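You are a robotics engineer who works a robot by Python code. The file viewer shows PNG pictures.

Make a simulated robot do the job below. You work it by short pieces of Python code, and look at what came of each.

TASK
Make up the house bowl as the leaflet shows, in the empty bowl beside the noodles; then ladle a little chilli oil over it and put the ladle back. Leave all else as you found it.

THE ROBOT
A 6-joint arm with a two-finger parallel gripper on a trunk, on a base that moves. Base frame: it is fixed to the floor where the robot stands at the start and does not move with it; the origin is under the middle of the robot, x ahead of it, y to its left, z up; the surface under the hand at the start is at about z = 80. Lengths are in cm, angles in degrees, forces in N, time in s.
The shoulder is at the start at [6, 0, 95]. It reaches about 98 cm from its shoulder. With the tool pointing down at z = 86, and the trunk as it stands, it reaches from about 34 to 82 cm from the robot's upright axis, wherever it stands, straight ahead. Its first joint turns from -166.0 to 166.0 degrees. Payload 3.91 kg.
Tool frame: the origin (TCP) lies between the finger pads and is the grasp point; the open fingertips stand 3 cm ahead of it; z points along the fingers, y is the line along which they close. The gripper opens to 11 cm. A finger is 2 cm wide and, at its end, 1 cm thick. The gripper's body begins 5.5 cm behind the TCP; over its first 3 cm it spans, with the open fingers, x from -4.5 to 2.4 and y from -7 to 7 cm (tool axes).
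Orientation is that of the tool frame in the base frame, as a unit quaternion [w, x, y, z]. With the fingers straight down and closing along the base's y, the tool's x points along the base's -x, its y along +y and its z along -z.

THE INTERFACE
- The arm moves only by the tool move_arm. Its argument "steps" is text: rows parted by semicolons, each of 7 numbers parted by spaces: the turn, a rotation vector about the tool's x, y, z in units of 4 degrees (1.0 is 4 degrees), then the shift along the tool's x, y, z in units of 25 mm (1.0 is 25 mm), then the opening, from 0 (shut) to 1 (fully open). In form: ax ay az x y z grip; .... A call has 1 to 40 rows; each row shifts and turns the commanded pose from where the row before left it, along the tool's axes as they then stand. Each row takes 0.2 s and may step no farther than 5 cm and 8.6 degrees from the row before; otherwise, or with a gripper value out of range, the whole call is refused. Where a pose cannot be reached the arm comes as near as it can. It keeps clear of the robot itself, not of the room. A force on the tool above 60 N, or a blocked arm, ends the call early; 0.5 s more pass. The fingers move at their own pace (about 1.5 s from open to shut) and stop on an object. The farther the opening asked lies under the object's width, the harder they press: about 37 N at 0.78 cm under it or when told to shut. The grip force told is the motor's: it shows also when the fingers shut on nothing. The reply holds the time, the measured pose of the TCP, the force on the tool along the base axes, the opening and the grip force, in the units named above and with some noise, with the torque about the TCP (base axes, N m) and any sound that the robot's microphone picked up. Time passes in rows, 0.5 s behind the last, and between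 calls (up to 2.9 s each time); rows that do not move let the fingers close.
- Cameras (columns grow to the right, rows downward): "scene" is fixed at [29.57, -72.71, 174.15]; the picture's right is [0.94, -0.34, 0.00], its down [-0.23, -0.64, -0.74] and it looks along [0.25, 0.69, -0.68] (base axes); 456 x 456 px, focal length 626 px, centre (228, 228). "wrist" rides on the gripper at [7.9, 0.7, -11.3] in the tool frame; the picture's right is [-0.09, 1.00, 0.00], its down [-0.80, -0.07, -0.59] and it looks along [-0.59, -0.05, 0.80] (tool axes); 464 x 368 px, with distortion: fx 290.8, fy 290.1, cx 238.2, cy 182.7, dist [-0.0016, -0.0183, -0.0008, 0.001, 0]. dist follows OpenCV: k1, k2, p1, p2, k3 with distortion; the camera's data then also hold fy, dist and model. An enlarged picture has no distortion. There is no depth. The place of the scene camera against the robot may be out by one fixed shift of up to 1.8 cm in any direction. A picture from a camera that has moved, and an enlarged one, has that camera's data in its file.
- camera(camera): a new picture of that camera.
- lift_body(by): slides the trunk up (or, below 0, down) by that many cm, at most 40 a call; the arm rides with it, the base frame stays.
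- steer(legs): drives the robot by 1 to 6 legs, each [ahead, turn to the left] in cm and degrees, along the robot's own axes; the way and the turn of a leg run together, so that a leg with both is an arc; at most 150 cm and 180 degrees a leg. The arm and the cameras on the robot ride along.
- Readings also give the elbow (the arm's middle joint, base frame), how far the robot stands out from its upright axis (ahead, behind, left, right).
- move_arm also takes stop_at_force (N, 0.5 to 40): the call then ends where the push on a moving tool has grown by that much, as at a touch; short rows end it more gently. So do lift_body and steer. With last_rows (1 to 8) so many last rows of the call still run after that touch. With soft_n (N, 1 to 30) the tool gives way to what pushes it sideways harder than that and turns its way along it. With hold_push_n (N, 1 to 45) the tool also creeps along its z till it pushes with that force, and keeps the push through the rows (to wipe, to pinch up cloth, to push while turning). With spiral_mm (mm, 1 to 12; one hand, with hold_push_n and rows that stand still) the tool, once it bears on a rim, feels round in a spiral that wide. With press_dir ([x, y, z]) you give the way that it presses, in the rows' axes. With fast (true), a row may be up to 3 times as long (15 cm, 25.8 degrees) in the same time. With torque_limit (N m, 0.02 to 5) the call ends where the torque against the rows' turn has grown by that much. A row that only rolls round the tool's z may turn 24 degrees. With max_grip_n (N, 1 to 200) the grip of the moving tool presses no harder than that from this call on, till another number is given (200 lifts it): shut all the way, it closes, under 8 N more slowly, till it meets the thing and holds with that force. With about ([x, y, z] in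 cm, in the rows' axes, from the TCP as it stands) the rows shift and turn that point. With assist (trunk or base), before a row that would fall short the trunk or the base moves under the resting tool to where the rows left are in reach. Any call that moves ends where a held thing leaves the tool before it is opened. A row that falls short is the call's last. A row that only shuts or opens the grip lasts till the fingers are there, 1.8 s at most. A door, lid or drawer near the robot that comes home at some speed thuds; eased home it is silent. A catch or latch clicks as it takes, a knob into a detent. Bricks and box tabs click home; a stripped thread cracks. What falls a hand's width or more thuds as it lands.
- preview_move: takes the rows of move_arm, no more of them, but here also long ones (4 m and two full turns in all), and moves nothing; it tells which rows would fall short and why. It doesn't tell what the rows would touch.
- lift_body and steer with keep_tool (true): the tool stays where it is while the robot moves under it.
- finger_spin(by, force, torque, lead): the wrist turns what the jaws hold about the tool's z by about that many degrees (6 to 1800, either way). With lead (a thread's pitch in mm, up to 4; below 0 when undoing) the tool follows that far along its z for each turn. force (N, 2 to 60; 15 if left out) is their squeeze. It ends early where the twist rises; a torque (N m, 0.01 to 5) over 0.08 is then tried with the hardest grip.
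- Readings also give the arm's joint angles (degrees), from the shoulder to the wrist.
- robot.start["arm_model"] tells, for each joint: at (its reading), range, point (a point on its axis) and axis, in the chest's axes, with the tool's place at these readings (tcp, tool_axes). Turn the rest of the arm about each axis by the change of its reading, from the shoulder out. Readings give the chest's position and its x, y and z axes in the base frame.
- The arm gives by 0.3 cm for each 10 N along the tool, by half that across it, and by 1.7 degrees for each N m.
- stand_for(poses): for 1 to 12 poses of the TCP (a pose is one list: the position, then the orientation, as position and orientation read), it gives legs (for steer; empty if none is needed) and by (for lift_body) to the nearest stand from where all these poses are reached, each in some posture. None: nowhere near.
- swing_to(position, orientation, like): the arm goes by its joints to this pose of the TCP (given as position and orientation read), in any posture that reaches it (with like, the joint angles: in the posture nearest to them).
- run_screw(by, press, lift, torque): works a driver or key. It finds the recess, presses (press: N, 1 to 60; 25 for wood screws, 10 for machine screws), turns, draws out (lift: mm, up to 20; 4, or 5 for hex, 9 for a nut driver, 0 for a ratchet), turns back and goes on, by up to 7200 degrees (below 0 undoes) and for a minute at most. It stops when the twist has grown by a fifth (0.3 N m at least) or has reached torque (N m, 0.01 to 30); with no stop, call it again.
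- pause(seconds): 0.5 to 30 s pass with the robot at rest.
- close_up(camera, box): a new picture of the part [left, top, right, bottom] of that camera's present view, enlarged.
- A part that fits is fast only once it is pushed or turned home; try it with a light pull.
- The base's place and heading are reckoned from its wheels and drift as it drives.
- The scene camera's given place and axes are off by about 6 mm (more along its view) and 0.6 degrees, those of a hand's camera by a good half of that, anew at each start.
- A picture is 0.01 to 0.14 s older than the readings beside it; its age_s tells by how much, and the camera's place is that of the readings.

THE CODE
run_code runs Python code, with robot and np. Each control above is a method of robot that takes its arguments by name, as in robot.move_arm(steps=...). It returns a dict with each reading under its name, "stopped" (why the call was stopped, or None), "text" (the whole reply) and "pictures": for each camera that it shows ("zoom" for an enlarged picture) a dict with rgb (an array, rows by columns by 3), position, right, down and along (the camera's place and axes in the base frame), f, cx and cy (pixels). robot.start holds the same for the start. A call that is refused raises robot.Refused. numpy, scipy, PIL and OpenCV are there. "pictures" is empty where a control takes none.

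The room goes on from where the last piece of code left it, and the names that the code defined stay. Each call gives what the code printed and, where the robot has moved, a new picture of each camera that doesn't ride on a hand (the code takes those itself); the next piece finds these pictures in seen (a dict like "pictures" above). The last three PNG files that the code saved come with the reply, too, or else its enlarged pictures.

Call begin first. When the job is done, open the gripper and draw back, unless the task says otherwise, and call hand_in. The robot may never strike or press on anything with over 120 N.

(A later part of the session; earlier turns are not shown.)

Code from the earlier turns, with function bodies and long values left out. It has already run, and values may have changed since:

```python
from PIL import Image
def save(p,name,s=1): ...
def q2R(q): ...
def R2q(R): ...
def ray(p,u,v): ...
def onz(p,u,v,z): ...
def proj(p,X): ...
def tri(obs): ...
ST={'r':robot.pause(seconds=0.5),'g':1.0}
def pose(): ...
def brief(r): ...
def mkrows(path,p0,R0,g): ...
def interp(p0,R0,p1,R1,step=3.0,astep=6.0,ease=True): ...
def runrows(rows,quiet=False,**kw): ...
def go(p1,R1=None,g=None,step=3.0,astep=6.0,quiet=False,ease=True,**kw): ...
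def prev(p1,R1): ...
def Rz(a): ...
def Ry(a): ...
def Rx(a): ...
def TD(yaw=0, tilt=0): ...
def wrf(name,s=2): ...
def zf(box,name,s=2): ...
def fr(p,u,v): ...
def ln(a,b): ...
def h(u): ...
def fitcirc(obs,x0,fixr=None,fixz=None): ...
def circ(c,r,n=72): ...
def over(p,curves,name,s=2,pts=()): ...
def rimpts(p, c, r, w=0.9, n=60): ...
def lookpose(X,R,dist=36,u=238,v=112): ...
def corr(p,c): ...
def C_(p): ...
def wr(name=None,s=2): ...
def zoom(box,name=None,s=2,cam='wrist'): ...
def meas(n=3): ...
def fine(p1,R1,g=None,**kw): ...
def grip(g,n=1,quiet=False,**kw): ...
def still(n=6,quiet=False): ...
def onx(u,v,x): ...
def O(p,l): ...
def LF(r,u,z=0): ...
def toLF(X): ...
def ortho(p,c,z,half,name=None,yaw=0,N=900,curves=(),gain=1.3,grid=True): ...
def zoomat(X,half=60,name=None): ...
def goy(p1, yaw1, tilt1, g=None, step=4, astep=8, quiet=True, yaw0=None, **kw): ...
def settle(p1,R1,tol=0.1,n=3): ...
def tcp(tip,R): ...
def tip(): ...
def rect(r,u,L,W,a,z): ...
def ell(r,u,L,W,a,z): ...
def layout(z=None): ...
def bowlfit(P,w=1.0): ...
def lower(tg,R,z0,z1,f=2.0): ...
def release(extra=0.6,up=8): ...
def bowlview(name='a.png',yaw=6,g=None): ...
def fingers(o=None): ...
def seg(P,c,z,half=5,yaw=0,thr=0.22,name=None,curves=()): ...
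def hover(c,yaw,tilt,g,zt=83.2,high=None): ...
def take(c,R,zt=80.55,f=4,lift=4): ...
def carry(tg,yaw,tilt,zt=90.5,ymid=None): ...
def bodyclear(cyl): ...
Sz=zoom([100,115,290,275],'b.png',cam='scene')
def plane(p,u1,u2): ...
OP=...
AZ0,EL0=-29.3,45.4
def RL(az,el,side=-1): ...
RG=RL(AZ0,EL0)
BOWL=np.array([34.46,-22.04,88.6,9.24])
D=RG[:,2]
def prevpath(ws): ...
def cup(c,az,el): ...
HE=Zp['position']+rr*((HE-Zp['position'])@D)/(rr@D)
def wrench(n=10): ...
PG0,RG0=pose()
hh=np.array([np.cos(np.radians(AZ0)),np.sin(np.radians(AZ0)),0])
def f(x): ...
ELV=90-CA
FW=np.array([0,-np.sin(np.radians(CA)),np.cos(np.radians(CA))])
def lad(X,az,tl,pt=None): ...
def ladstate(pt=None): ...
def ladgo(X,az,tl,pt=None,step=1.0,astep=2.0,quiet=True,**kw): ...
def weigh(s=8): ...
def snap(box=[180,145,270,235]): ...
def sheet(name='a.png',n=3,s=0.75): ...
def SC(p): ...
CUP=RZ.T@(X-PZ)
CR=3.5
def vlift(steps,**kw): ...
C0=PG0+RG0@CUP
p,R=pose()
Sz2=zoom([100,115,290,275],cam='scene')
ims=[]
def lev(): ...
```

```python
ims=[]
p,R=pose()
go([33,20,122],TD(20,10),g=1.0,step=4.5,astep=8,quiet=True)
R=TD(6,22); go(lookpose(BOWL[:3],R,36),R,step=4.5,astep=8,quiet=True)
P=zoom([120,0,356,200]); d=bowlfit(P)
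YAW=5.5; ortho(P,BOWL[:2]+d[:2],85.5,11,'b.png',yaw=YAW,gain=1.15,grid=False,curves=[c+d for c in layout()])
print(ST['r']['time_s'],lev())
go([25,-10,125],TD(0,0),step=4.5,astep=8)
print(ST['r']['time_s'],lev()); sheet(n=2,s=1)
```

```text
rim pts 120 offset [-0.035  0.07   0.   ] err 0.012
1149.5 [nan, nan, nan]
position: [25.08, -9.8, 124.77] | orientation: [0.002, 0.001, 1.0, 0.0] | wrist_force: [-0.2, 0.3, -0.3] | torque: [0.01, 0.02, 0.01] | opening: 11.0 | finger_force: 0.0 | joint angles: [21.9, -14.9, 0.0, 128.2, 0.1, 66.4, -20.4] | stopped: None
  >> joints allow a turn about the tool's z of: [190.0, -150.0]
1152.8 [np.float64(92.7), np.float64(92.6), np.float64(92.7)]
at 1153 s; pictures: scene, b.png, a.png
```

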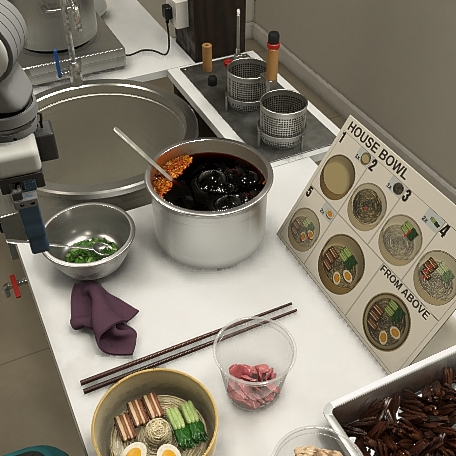

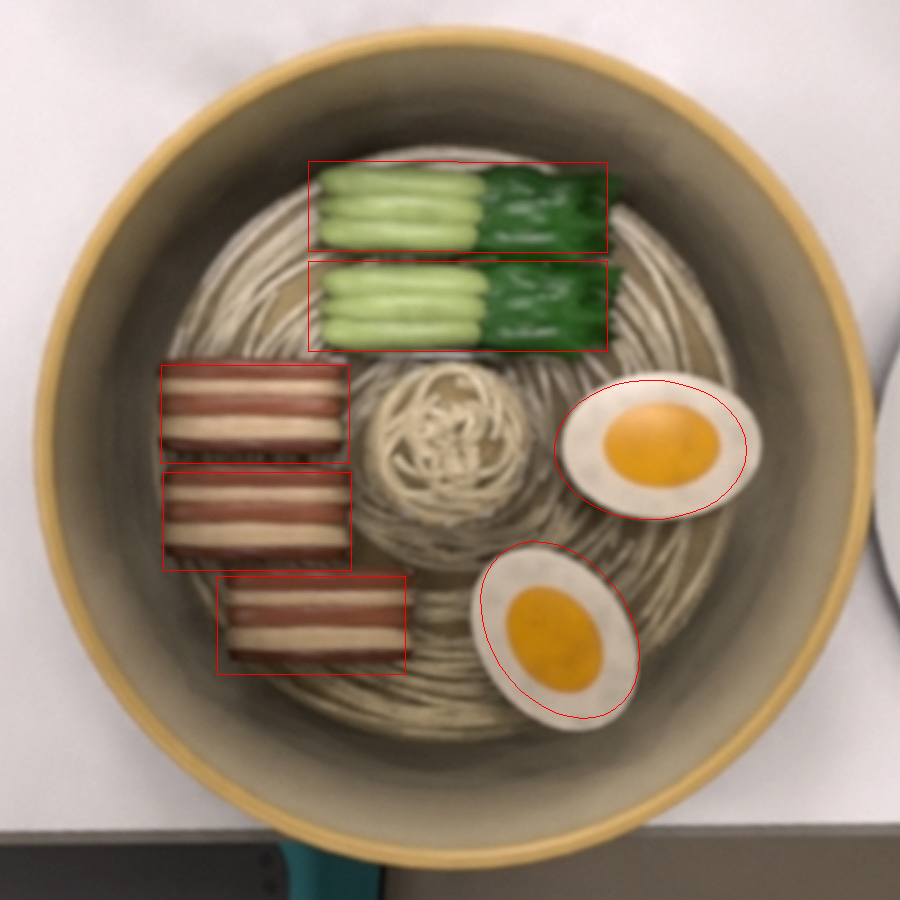

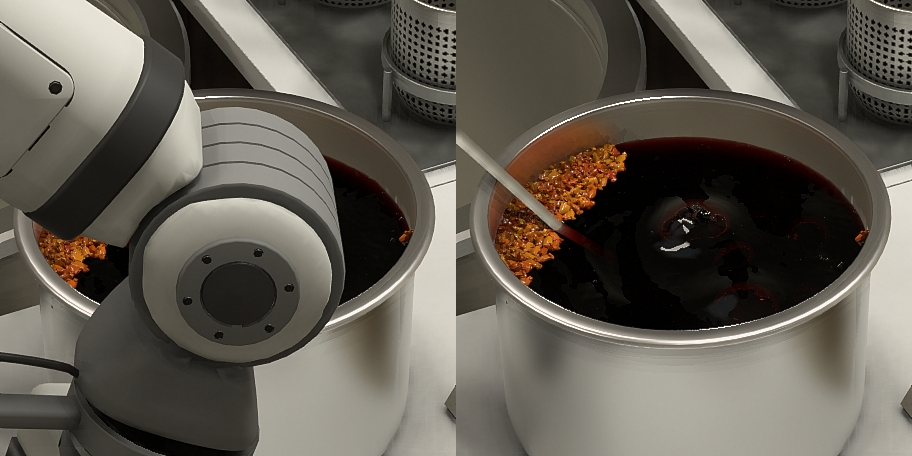

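```python
p0,R0=pose(); ST['g']=4.4/11
path=interp(p0,R0,HE-16*D,RG,4.8,8.2); path+=interp(HE-16*D,RG,HE-7.5*D,RG,3,8)
r=runrows(mkrows(path,p0,R0,ST['g']))
Zp=zoom([170,50,300,160]); over(Zp,[np.array([HE,HE+D*20])],'a.png',pts=[HE])
sz=SC(zoom([95,110,205,220],cam='scene')); over(sz,[np.array([HE,HE+D*20])],'b.png',pts=[HE])
ims=[]; print(ST['r']['time_s'],lev())
```

```text
position: [36.84, 35.81, 109.55] | orientation: [0.191, -0.469, 0.799, -0.325] | wrist_force: [0.2, 0.5, 0.2] | torque: [0.02, 0.01, 0.01] | opening: 4.41 | finger_force: 0.0 | joint angles: [-56.5, 29.6, 0.0, 109.5, -57.7, 55.9, 37.8] | stopped: None
  >> joints allow a turn about the tool's z of: [130.0, -210.0]
1159.9 [np.float64(92.7), np.float64(92.8), np.float64(92.7)]
at 1161 s; pictures: scene, a.png, b.png
```

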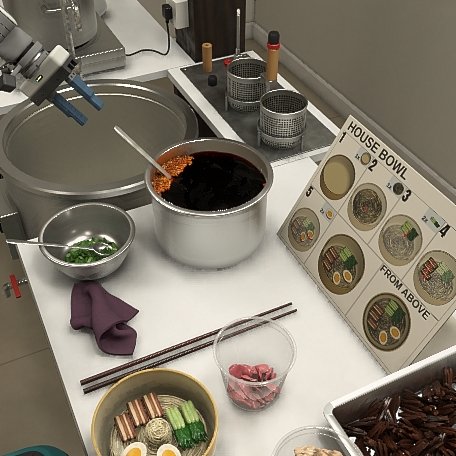

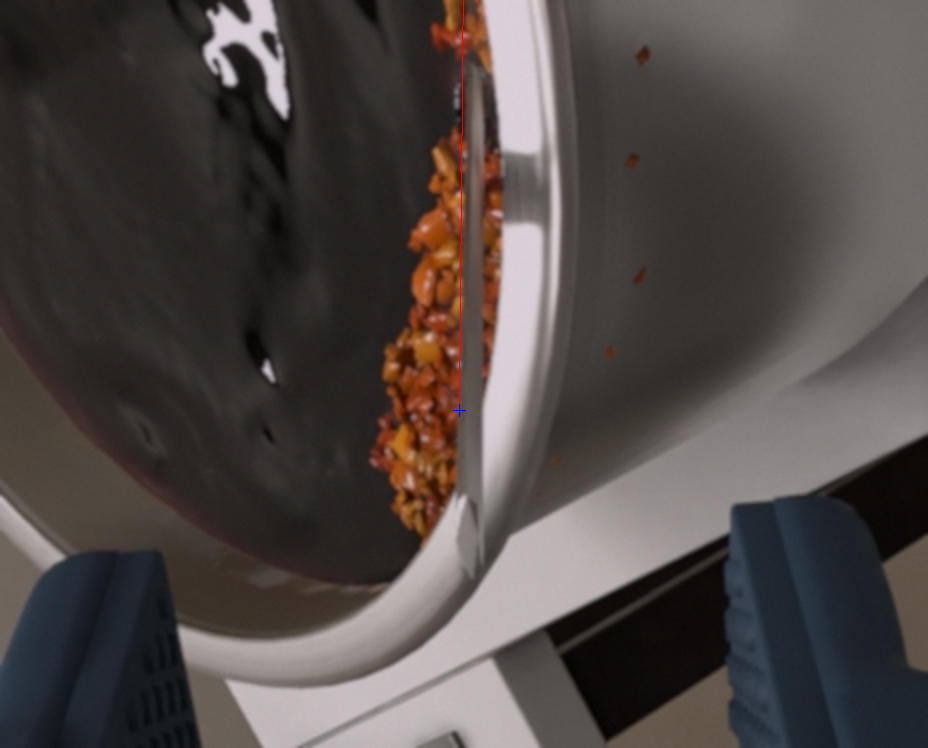

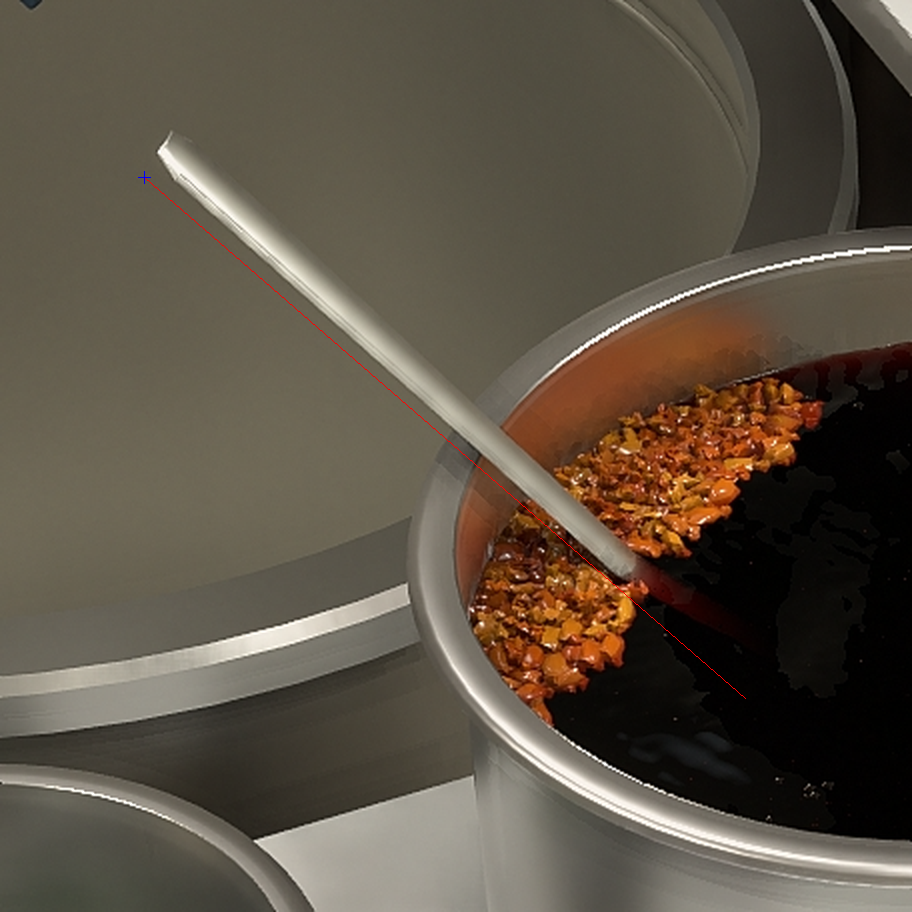

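```python
E,e=tri([(Zp,h(467),h(535)),(sz,h(170),h(155))]); print(E,e,E-HE)
na=plane(Zp,(467,535),(476,80)); nb=plane(sz,(170,155),(630,570))
D2=np.cross(na,nb); D2/=np.linalg.norm(D2); D2*=-np.sign(D2[2])
az2=np.degrees(np.arctan2(D2[1],D2[0])); el2=np.degrees(np.arcsin(-D2[2])); print(az2,el2)
rr=ray(Zp,h(467),h(535)); E=Zp['position']+rr*((E-Zp['position'])@rr)
assert abs(az2-AZ0)<12 and abs(el2-EL0)<5 and np.linalg.norm(E-HE)<2.5
R2=RL(az2,el2); PG2=E+2.0*R2[:,2]
p0,R0=pose(); ST['g']=2.6/11
path=interp(p0,R0,E-5*R2[:,2],R2,1.5,4,False)+interp(E-5*R2[:,2],R2,PG2,R2,1.6,4,True)
r=runrows(mkrows(path,p0,R0,ST['g']))
zoom([80,100,160,180],'a.png',cam='scene')
grip(0,1,max_grip_n=40)
p0,R0=pose(); CUP0=CUP.copy()
go(p0+[0,0,14],R0,step=1.2); 
ims=[]; print(ST['r']['time_s'],lev()); weigh(2); print(ST['r']['time_s'],lev()); sheet('b.png',n=2,s=1)
zoom([180,5,270,95],'c.png')
```

```text
[ 42.605  34.323 103.935] [0.095 0.095] [ 0.873  1.181 -0.194]
-30.529735730477476 45.97331841984656
position: [43.86, 33.46, 102.46] | orientation: [0.187, -0.461, 0.803, -0.329] | wrist_force: [-0.6, 0.3, -0.6] | torque: [0.05, -0.03, -0.02] | opening: 2.59 | finger_force: 0.0 | joint angles: [-48.6, 39.5, 0.0, 105.4, -65.3, 49.5, 41.6] | stopped: None
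  >> joints allow a turn about the tool's z of: [130.0, -210.0]
position: [43.92, 33.4, 102.51] | orientation: [0.186, -0.461, 0.804, -0.326] | wrist_force: [1.2, -0.1, 0.4] | mean force: [0.11, -0.06, 0.37] | torque: [0.06, 0.13, -0.01] | opening: 0.28 | finger_force: 36.5 | joint angles: [-48.5, 39.5, 0.0, 105.4, -65.1, 49.2, 41.4] | stopped: None
  >> joints allow a turn about the tool's z of: [130.0, -210.0]
position: [43.79, 33.62, 116.66] | orientation: [0.185, -0.46, 0.805, -0.325] | wrist_force: [-0.4, 0.3, -0.3] | torque: [0.21, 0.3, 0.01] | opening: 0.27 | finger_force: 36.7 | joint angles: [-48.6, 26.3, 0.0, 101.3, -53.8, 58.1, 23.0] | stopped: None
  >> joints allow a turn about the tool's z of: [150.0, -190.0]
1171.5 [np.float64(93.1), np.float64(93.0), np.float64(93.1)]
1173.7 [np.float64(93.0), np.float64(93.0), np.float64(93.0)]
at 1174 s; pictures: scene, a.png, b.png, c.png
```

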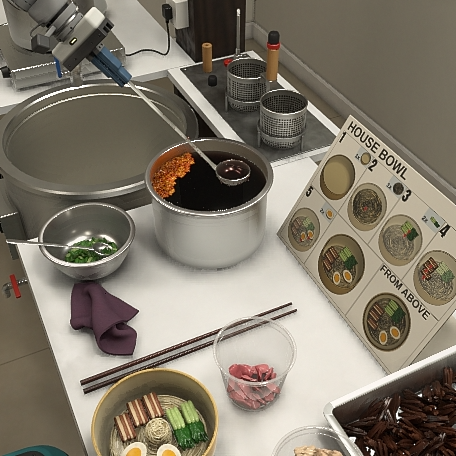

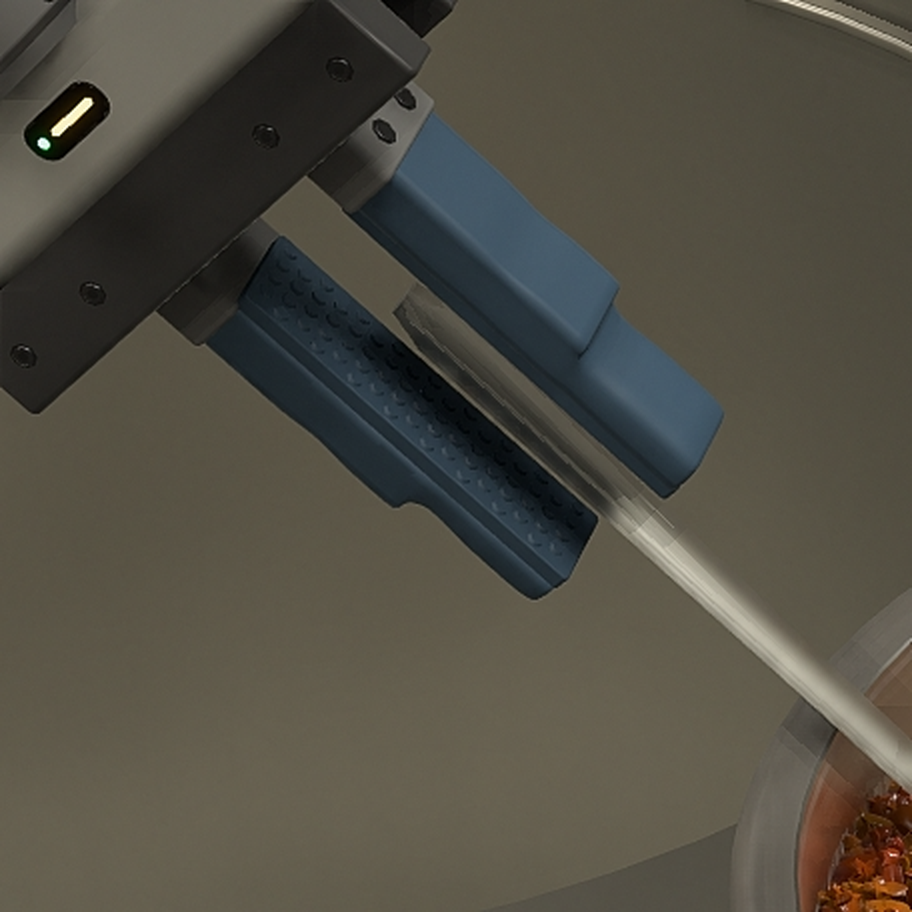

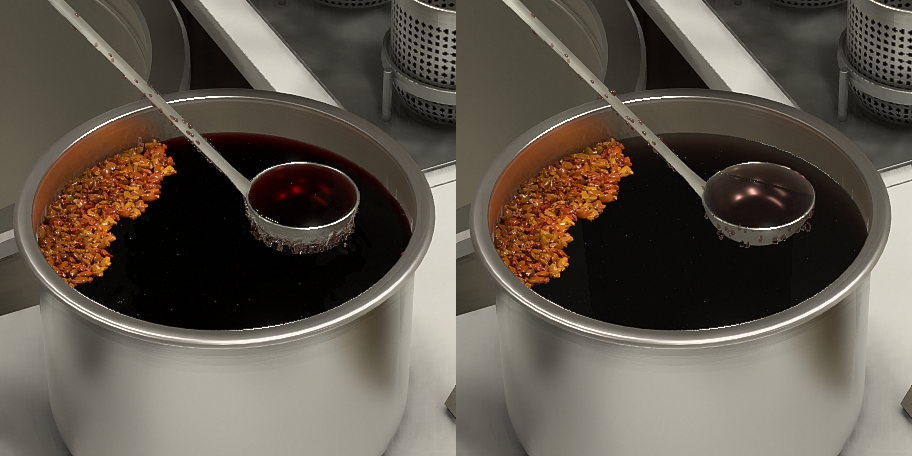

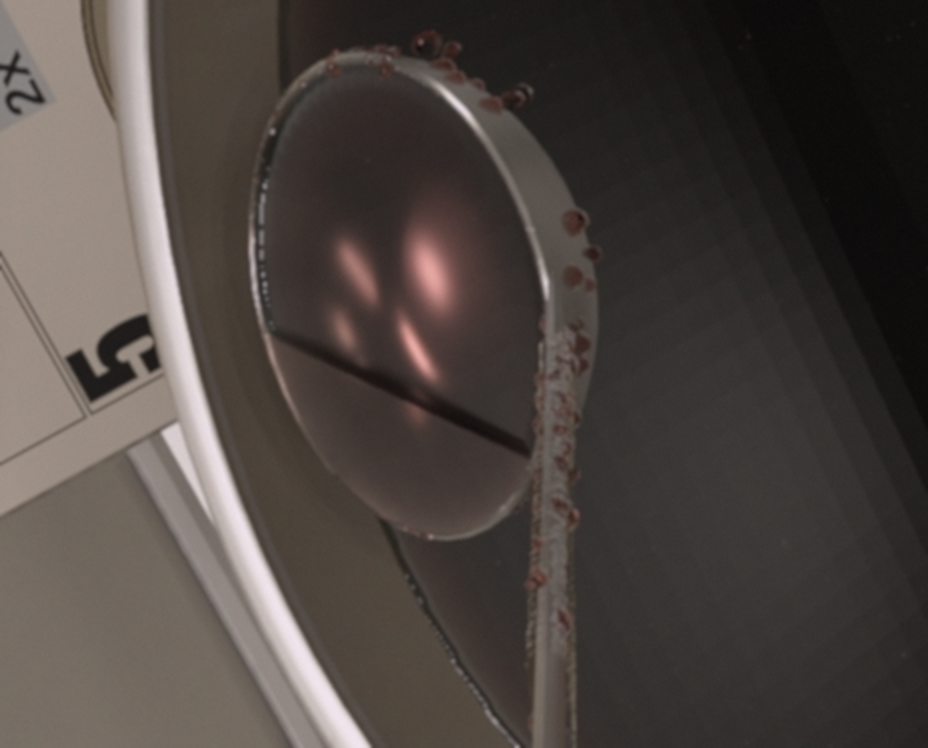

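```python
PZ,RZ=pose(); wz=zoom([180,5,270,95]); sz=SC(zoom([140,130,280,230],cam='scene'))
X,e=tri([(sz,758-456,195),(wz,h(400),h(296))]); print(X,e,RZ.T@(X-PZ))
CUP=RZ.T@(X-PZ); LIP=CUP+CR*FW
AZ2=-28.5+np.degrees(CUP[0]/30); print(AZ2)
def look(keep=True):
    z=SC(zoom([140,130,280,230],cam='scene')); rgb=z['rgb'].astype(float); g=rgb.mean(2); L=[];Q=[]
    for a in (15,25,35,45,55):
        zs=np.linspace(88,95.4,149); X=np.stack([np.full(149,OP[0]+11.9*np.cos(np.radians(a))),np.full(149,OP[1]+11.9*np.sin(np.radians(a))),zs],1)
        uv=proj(z,X).round().astype(int); v=g[uv[:,1],uv[:,0]]; k=np.where(v<45)[0]
        if len(k):
            k=k.max(); L.append(zs[k]); c=rgb[uv[max(0,k-14):k-4,1],uv[max(0,k-14):k-4,0]].mean(0); Q.append((c[0]+2)/(c[1]+2))
    if keep: ims.append(z['rgb'])
    return round(float(np.median(L)),2),round(float(np.median(Q)),2)
ims=[]; print('calm',look())
for z in (90,87.5,86):
    ladgo([C0[0]-0.3*hh[0],C0[1]-0.3*hh[1],z],AZ2,0,step=0.45)
    res=[]
    for i in range(4):
        weigh(1); res.append(look(keep=(i==3)))
    print(z,ST['r']['time_s'],res)
    if res[-1][0]>93.45: break
sheet(n=2,s=1)
```

```text
[62.993 21.846 96.978] [0.167 0.167] [ 0.42  -2.605 29.673]
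-27.69872505158908
calm (93.0, 1.28)
90 1183.1 [(93.5, 8.15), (93.65, 7.36), (93.85, 8.74), (93.85, 6.34)]
at 1183 s; pictures: scene, a.png
```

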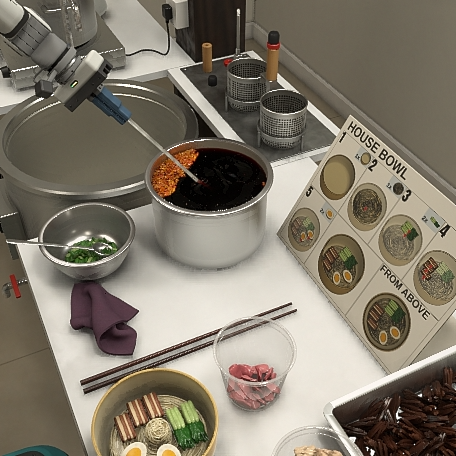

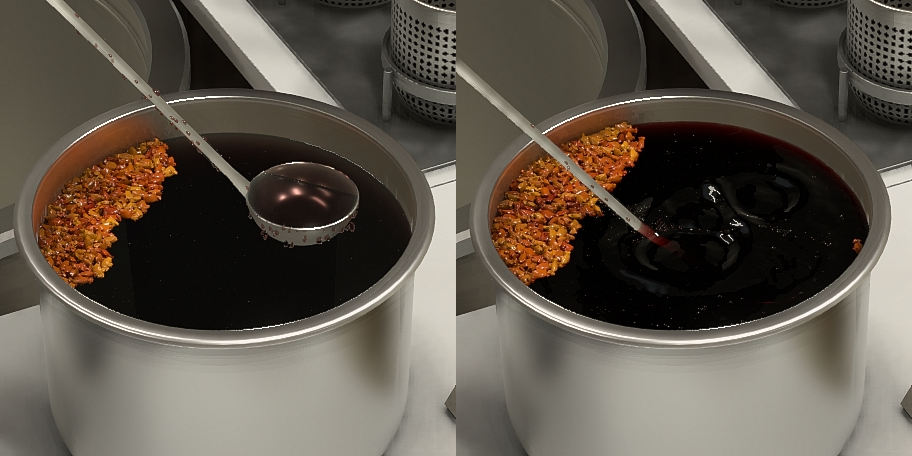

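```python
p0,R0=pose(); go(p0+[0,0,8.5],R0,step=1.5,quiet=True)
ims=[]
for i in range(3):
    print(ST['r']['time_s'],look()); weigh(1)
print(ST['r']['time_s'],look(),ladstate())
sheet(n=2,s=1); zoom([130,160,300,290],'b.png',cam='scene')
```

```text
1188.4 (94.25, 6.95)
1189.7 (94.25, 1.26)
1191.0 (94.25, 1.27)
1192.0 (94.25, 1.27) (array([62.636, 21.325, 98.682]), np.float64(-27.81518046496382), np.float64(-0.43924743156367896))
at 1192 s; pictures: scene, a.png, b.png
```

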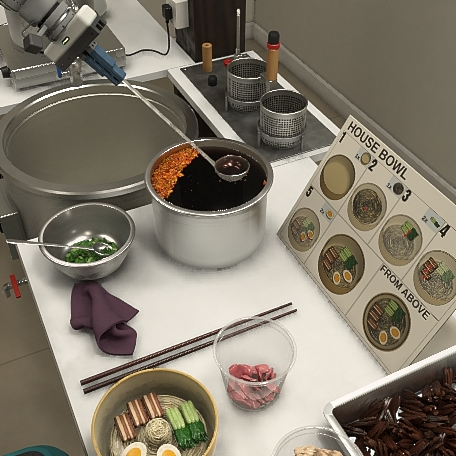

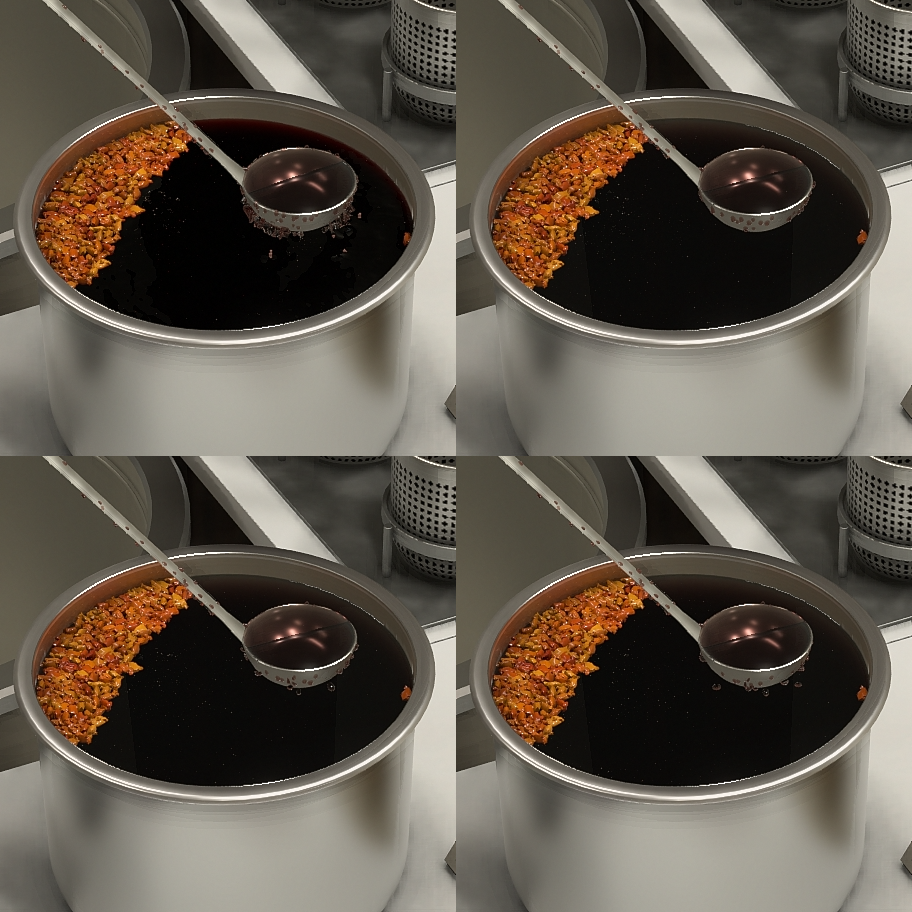

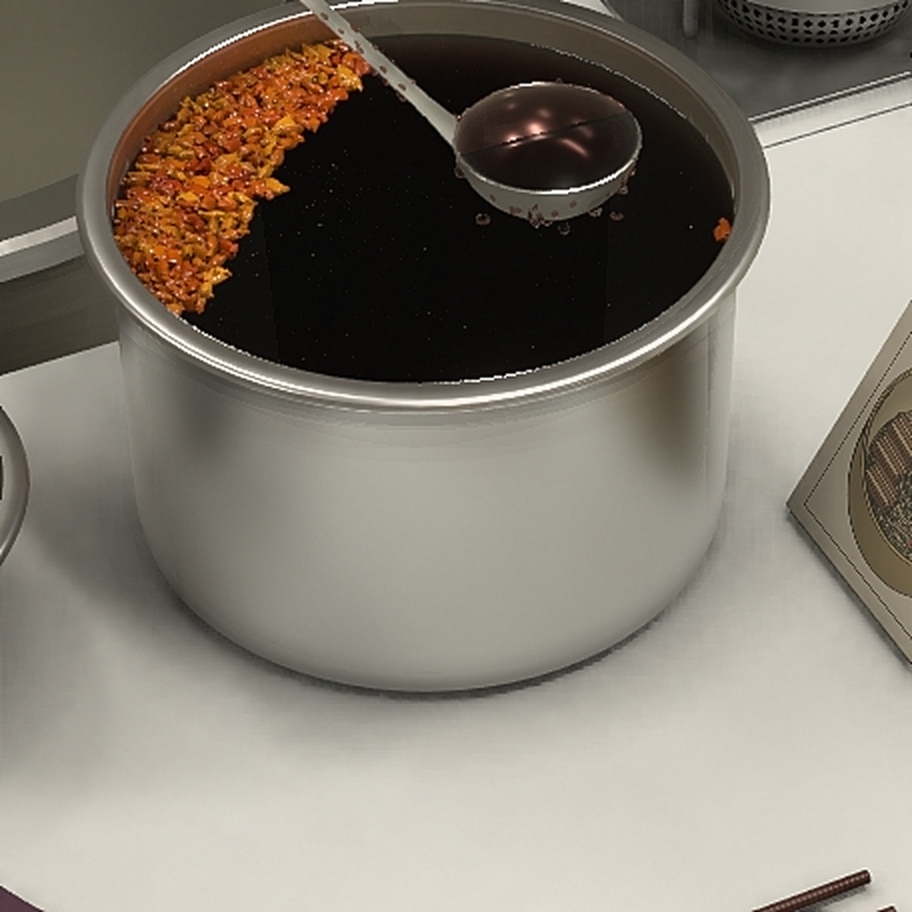

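```python
def ladr(X,el,roll):
    R=RL(AZ2,el)@Rz(roll); return np.array(X,float)-R@CUP,R
PC=np.array([OP[0],OP[1],0])+1.0*hh
prevpath([ladr(PC+[0,0,99],ELV,0),ladr(PC+[0,0,99.3],38,-60),ladr(PC+[0,0,99.5],30,-110),ladr(PC+[0,0,99.5],24,-160)])
def rollpath(a,b,n,ease=True):
    ts=0.5-0.5*np.cos(np.pi*np.arange(1,n+1)/n) if ease else np.arange(1,n+1)/n
    p0,R0=pose(); path=[ladr(PC+[0,0,a[0]+(b[0]-a[0])*t],a[1]+(b[1]-a[1])*t,a[2]+(b[2]-a[2])*t) for t in ts]
    r=runrows(mkrows(path,p0,R0,0),True)
    if 'out of reach' in r['text']: brief(r)
ims=[]
ladgo(PC+[0,0,98.8],AZ2,0,step=0.25)
K=[(98.8,ELV,0),(99.0,43,-20),(99.2,40,-45),(99.4,35,-80)]
for a,b in zip(K[:-1],K[1:]):
    rollpath(a,b,20); L_=look(); print(b,ST['r']['time_s'],L_)
    if L_[0]>94.6: print('level up'); break
weigh(2); print(look()); sheet(n=2,s=1)
```

```text
14 every row is in reach
(99.0, 43, -20) 1201.5 (94.25, 6.57)
(99.2, 40, -45) 1205.9 (94.4, 7.69)
(99.4, 35, -80) 1210.1 (94.4, 6.78)
(94.5, 6.73)
at 1212 s; pictures: scene, a.png
```

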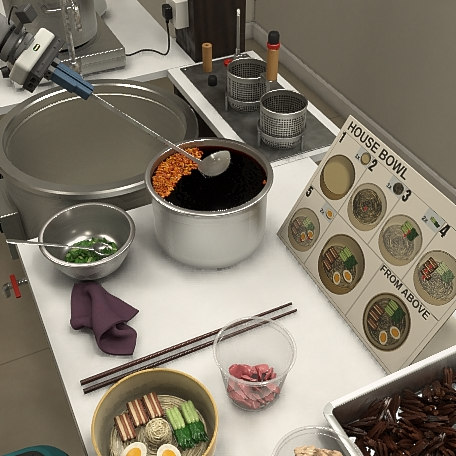

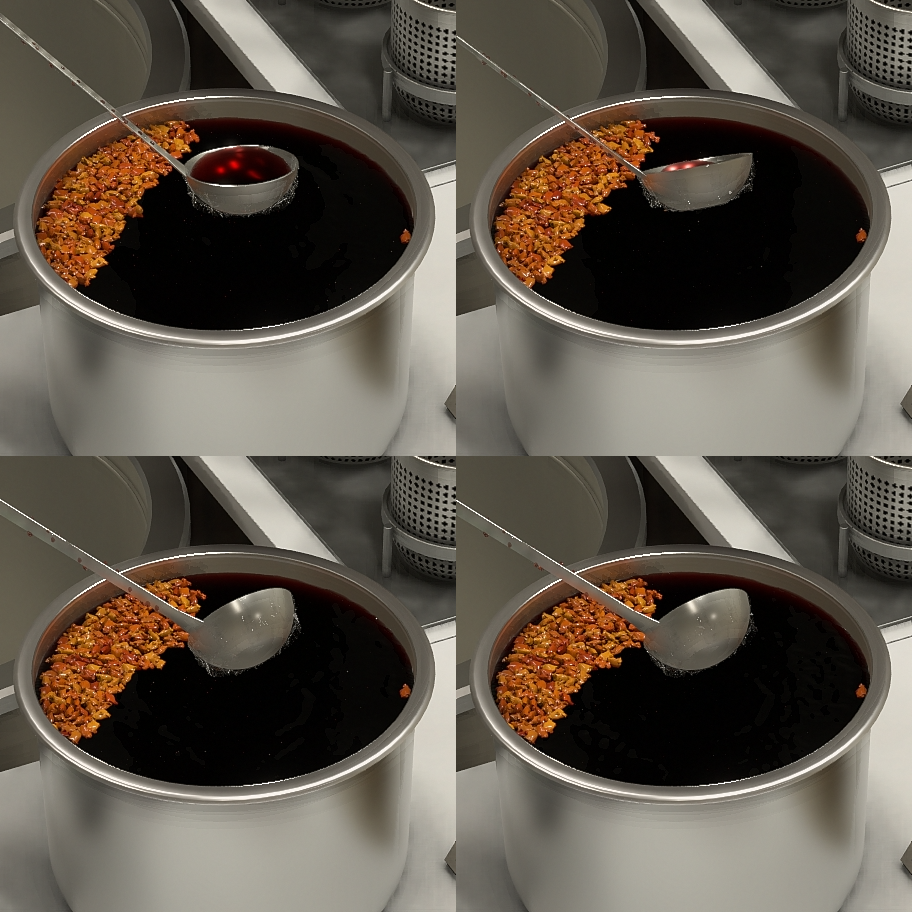

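```python
ims=[]
rollpath((99.4,35,-80),(99.6,24,-160),20); print(ST['r']['time_s'],look())
for i in range(6):
    weigh(3); L_=look(keep=(i in (1,5))); print(ST['r']['time_s'],L_)
    if L_[0]>94.7: break
ims.append(zoom([180,140,240,200],cam='scene')['rgb'])
sheet(n=2,s=1); zoom([180,0,280,100],'b.png')
```

```text
1217.5 (94.4, 1.25)
1220.5 (94.4, 1.27)
1223.5 (94.4, 1.26)
1226.5 (94.4, 1.26)
1229.5 (94.4, 1.24)
1232.5 (94.4, 1.23)
1235.5 (94.4, 1.23)
at 1236 s; pictures: scene, a.png, b.png
```

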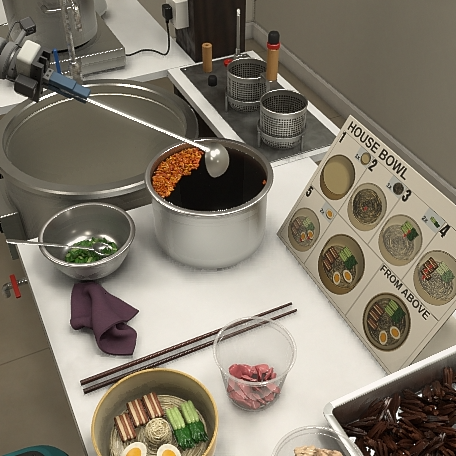

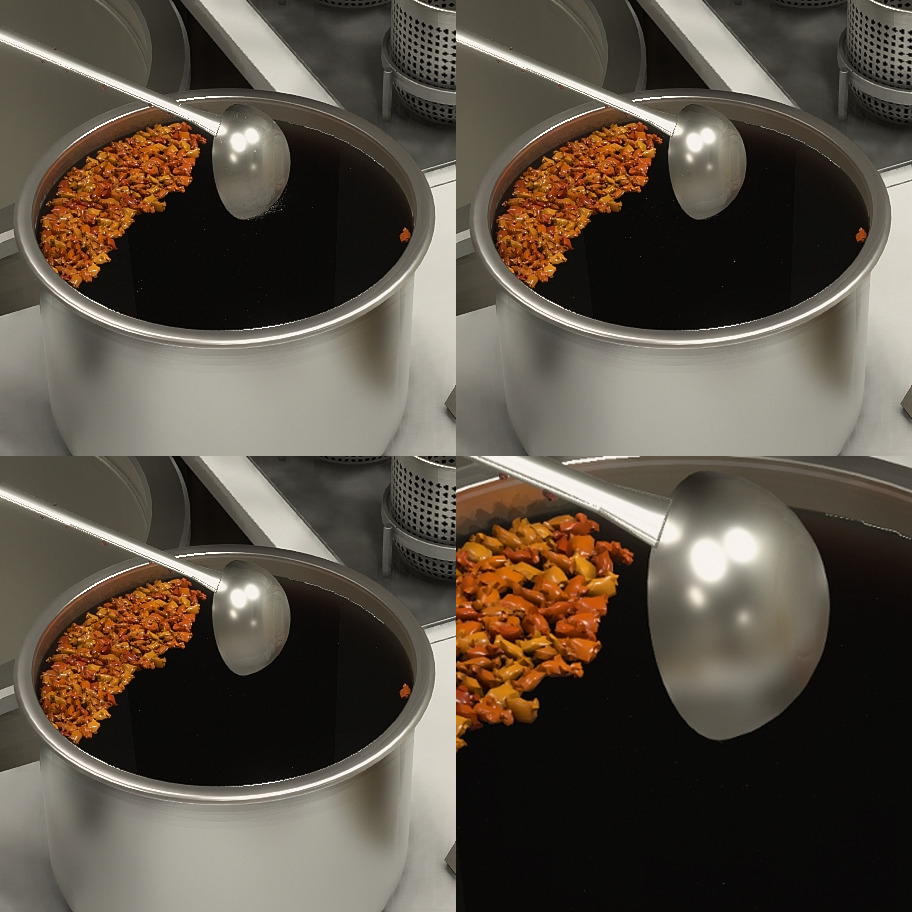

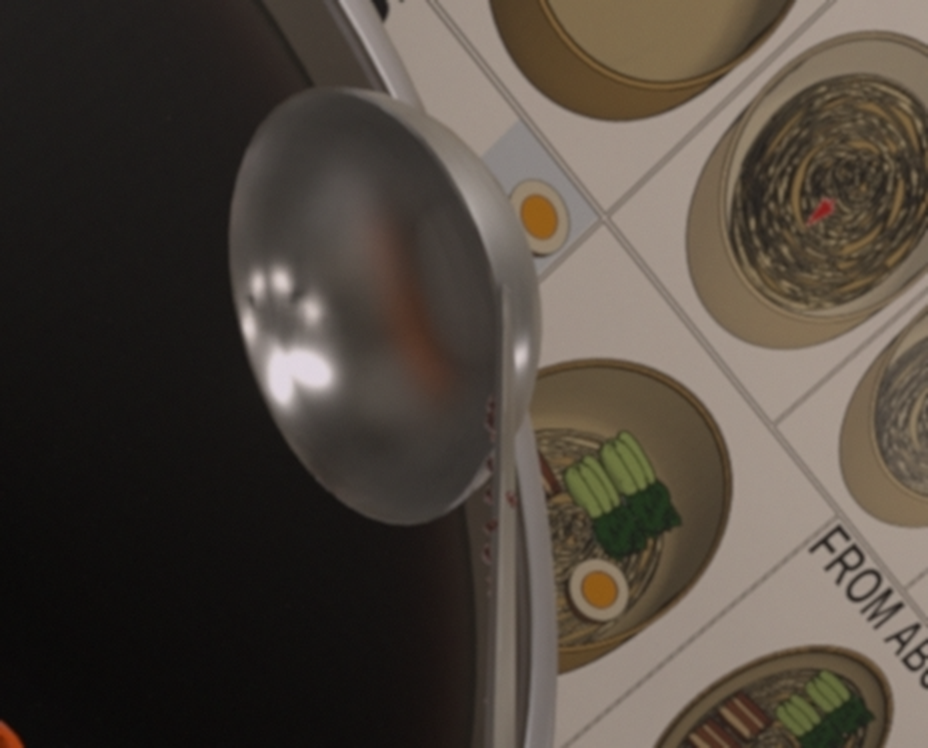

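```python
ims=[]
rollpath((99.6,24,-160),(100.5,ELV,0),36); weigh(2); print(ladstate(),look())
PZ,RZ=pose(); wz=zoom([180,5,270,95],'b.png'); sz=SC(zoom([180,130,250,200],cam='scene'))
over(sz,[circ(ladstate()[0],CR)],'a.png'); over(wz,[circ(ladstate()[0],CR)],'b.png')
print('second grasp cup',PG2+R2@CUP,'orig',C0)
```

```text
(array([ 59.485,  23.549, 100.336]), np.float64(-27.607843015682644), np.float64(0.22496404096644085)) (94.4, 1.24)
second grasp cup [63.017 21.867 83.041] orig [62.792 21.415 82.878]
at 1245 s; pictures: scene, a.png, b.png
```

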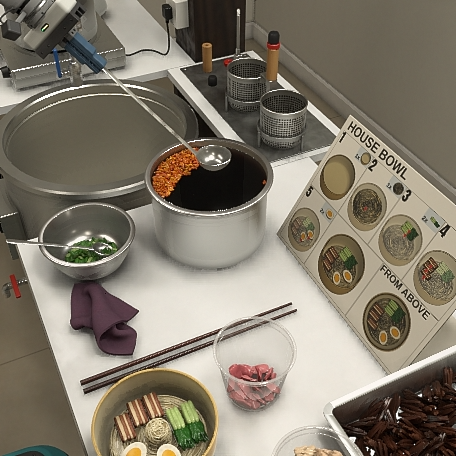

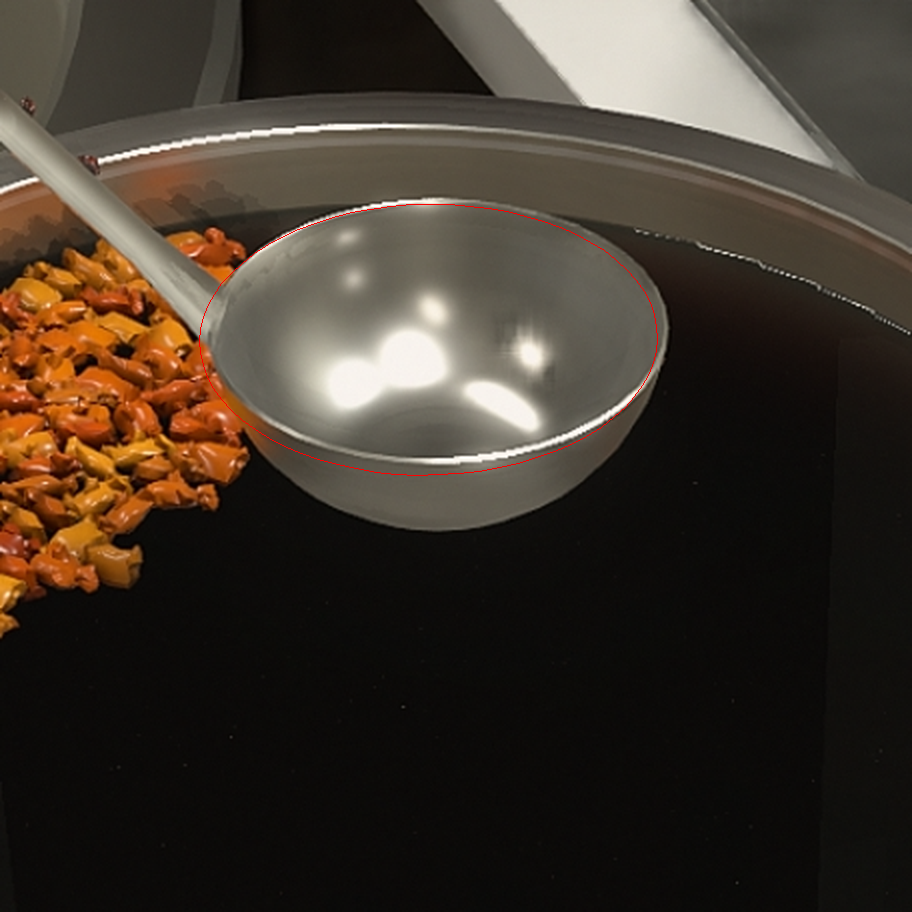

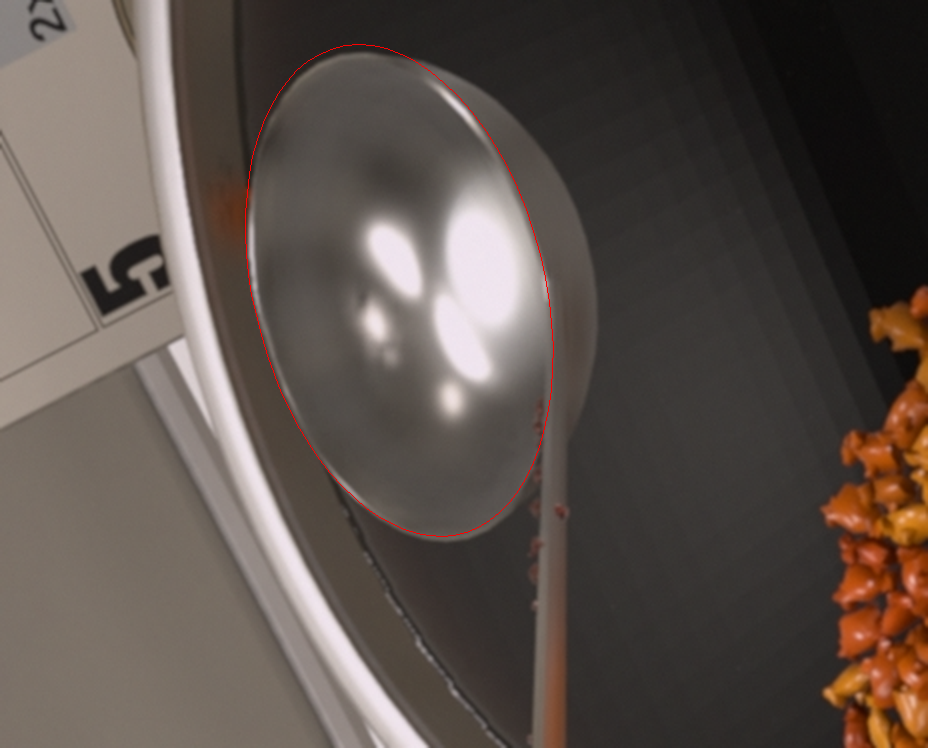

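```python
ladgo(PC+[0,0,98.6],AZ2,22,step=0.5,astep=2.5); still(4,True); print(ladstate(),look(False))
p0,R0=pose(); path=[]
for z in np.linspace(98.6,92.3,9)[1:]: path.append((*lad(PC+[0,0,z],AZ2,22),0))
A=PC+[0,0,92.3]; B=np.array([C0[0],C0[1],83.25])
w=np.array([0.8,1,1,1,1,1,1,0.9,0.7,0.45,0.2]); ts=np.cumsum(w)/w.sum()
for t in ts: path.append((*lad(A+(B-A)*t,AZ2,22+(0.7-22)*t),0))
pe,Re=path[-1][:2]; print('end tcp',pe,'second grasp',PG2,'first',PG0)
path+=[(pe,Re,0),(pe,Re,0),(pe,Re,0.25),(pe,Re,0.25)]
s_=0
for ds,g in [(1,.25),(2.5,.25),(3.5,.25),(3.5,1),(3.5,1),(2.5,1),(1,1)]:
    s_+=ds; path.append((pe-s_*Re[:,2],Re,g))
rows=mkrows(path,p0,R0,0); print(len(rows))
print(robot.preview_move(steps='; '.join(rows))['text'])
ims=[]
ST['g']=1.0; r=runrows(rows)
L0=look(); print(ST['r']['time_s'],L0)
if L0[0]<94.65:
    for i in range(5):
        weigh(1); L_=look(keep=(i%2==0)); print(ST['r']['time_s'],L_)
        if L_[0]>94.65: break
sheet(n=2,s=1)
```

```text
(array([59.604, 23.521, 98.608]), np.float64(-27.686816825803593), np.float64(21.707326235956145)) (94.4, 1.26)
end tcp [ 43.081  32.237 102.79 ] second grasp [ 43.853  33.656 102.567] first [ 42.8   32.31 102.72]
30
every row is in reach
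position: [32.59, 37.98, 115.61] | orientation: [0.192, -0.48, 0.794, -0.32] | wrist_force: [-0.3, 0.2, 0.3] | torque: [-0.03, 0.02, 0.0] | opening: 10.98 | finger_force: 0.1 | joint angles: [-61.7, 23.2, 0.0, 108.2, -51.5, 62.1, 31.9] | stopped: None
  >> joints allow a turn about the tool's z of: [140.0, -200.0]
1255.9 (94.55, 2.86)
1257.0 (94.75, 5.1)
at 1257 s; pictures: scene, a.png
```

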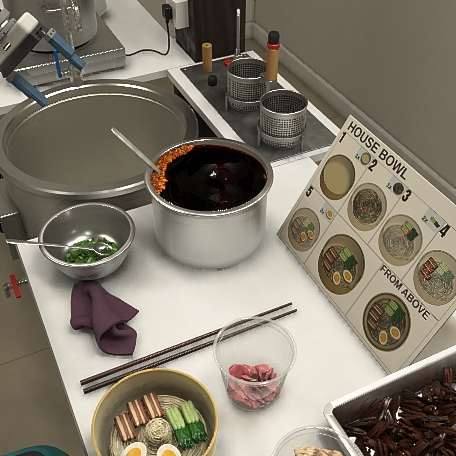

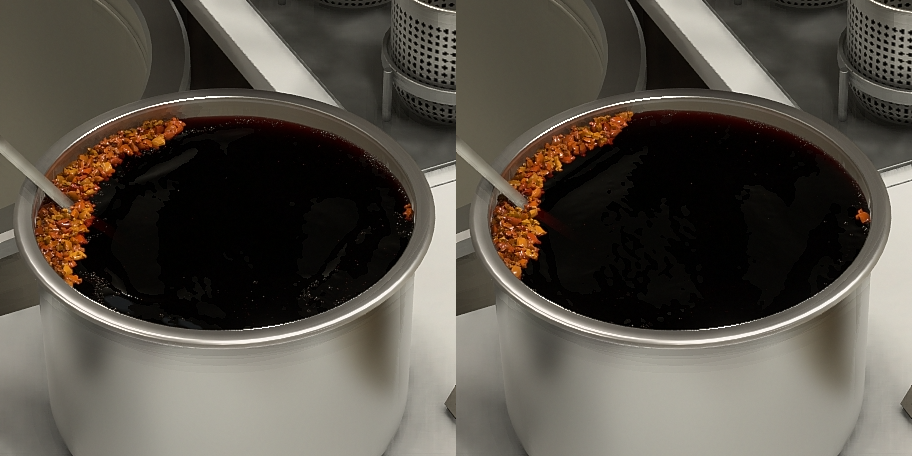

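Request:
hand_in()

```text
Handed in.
```

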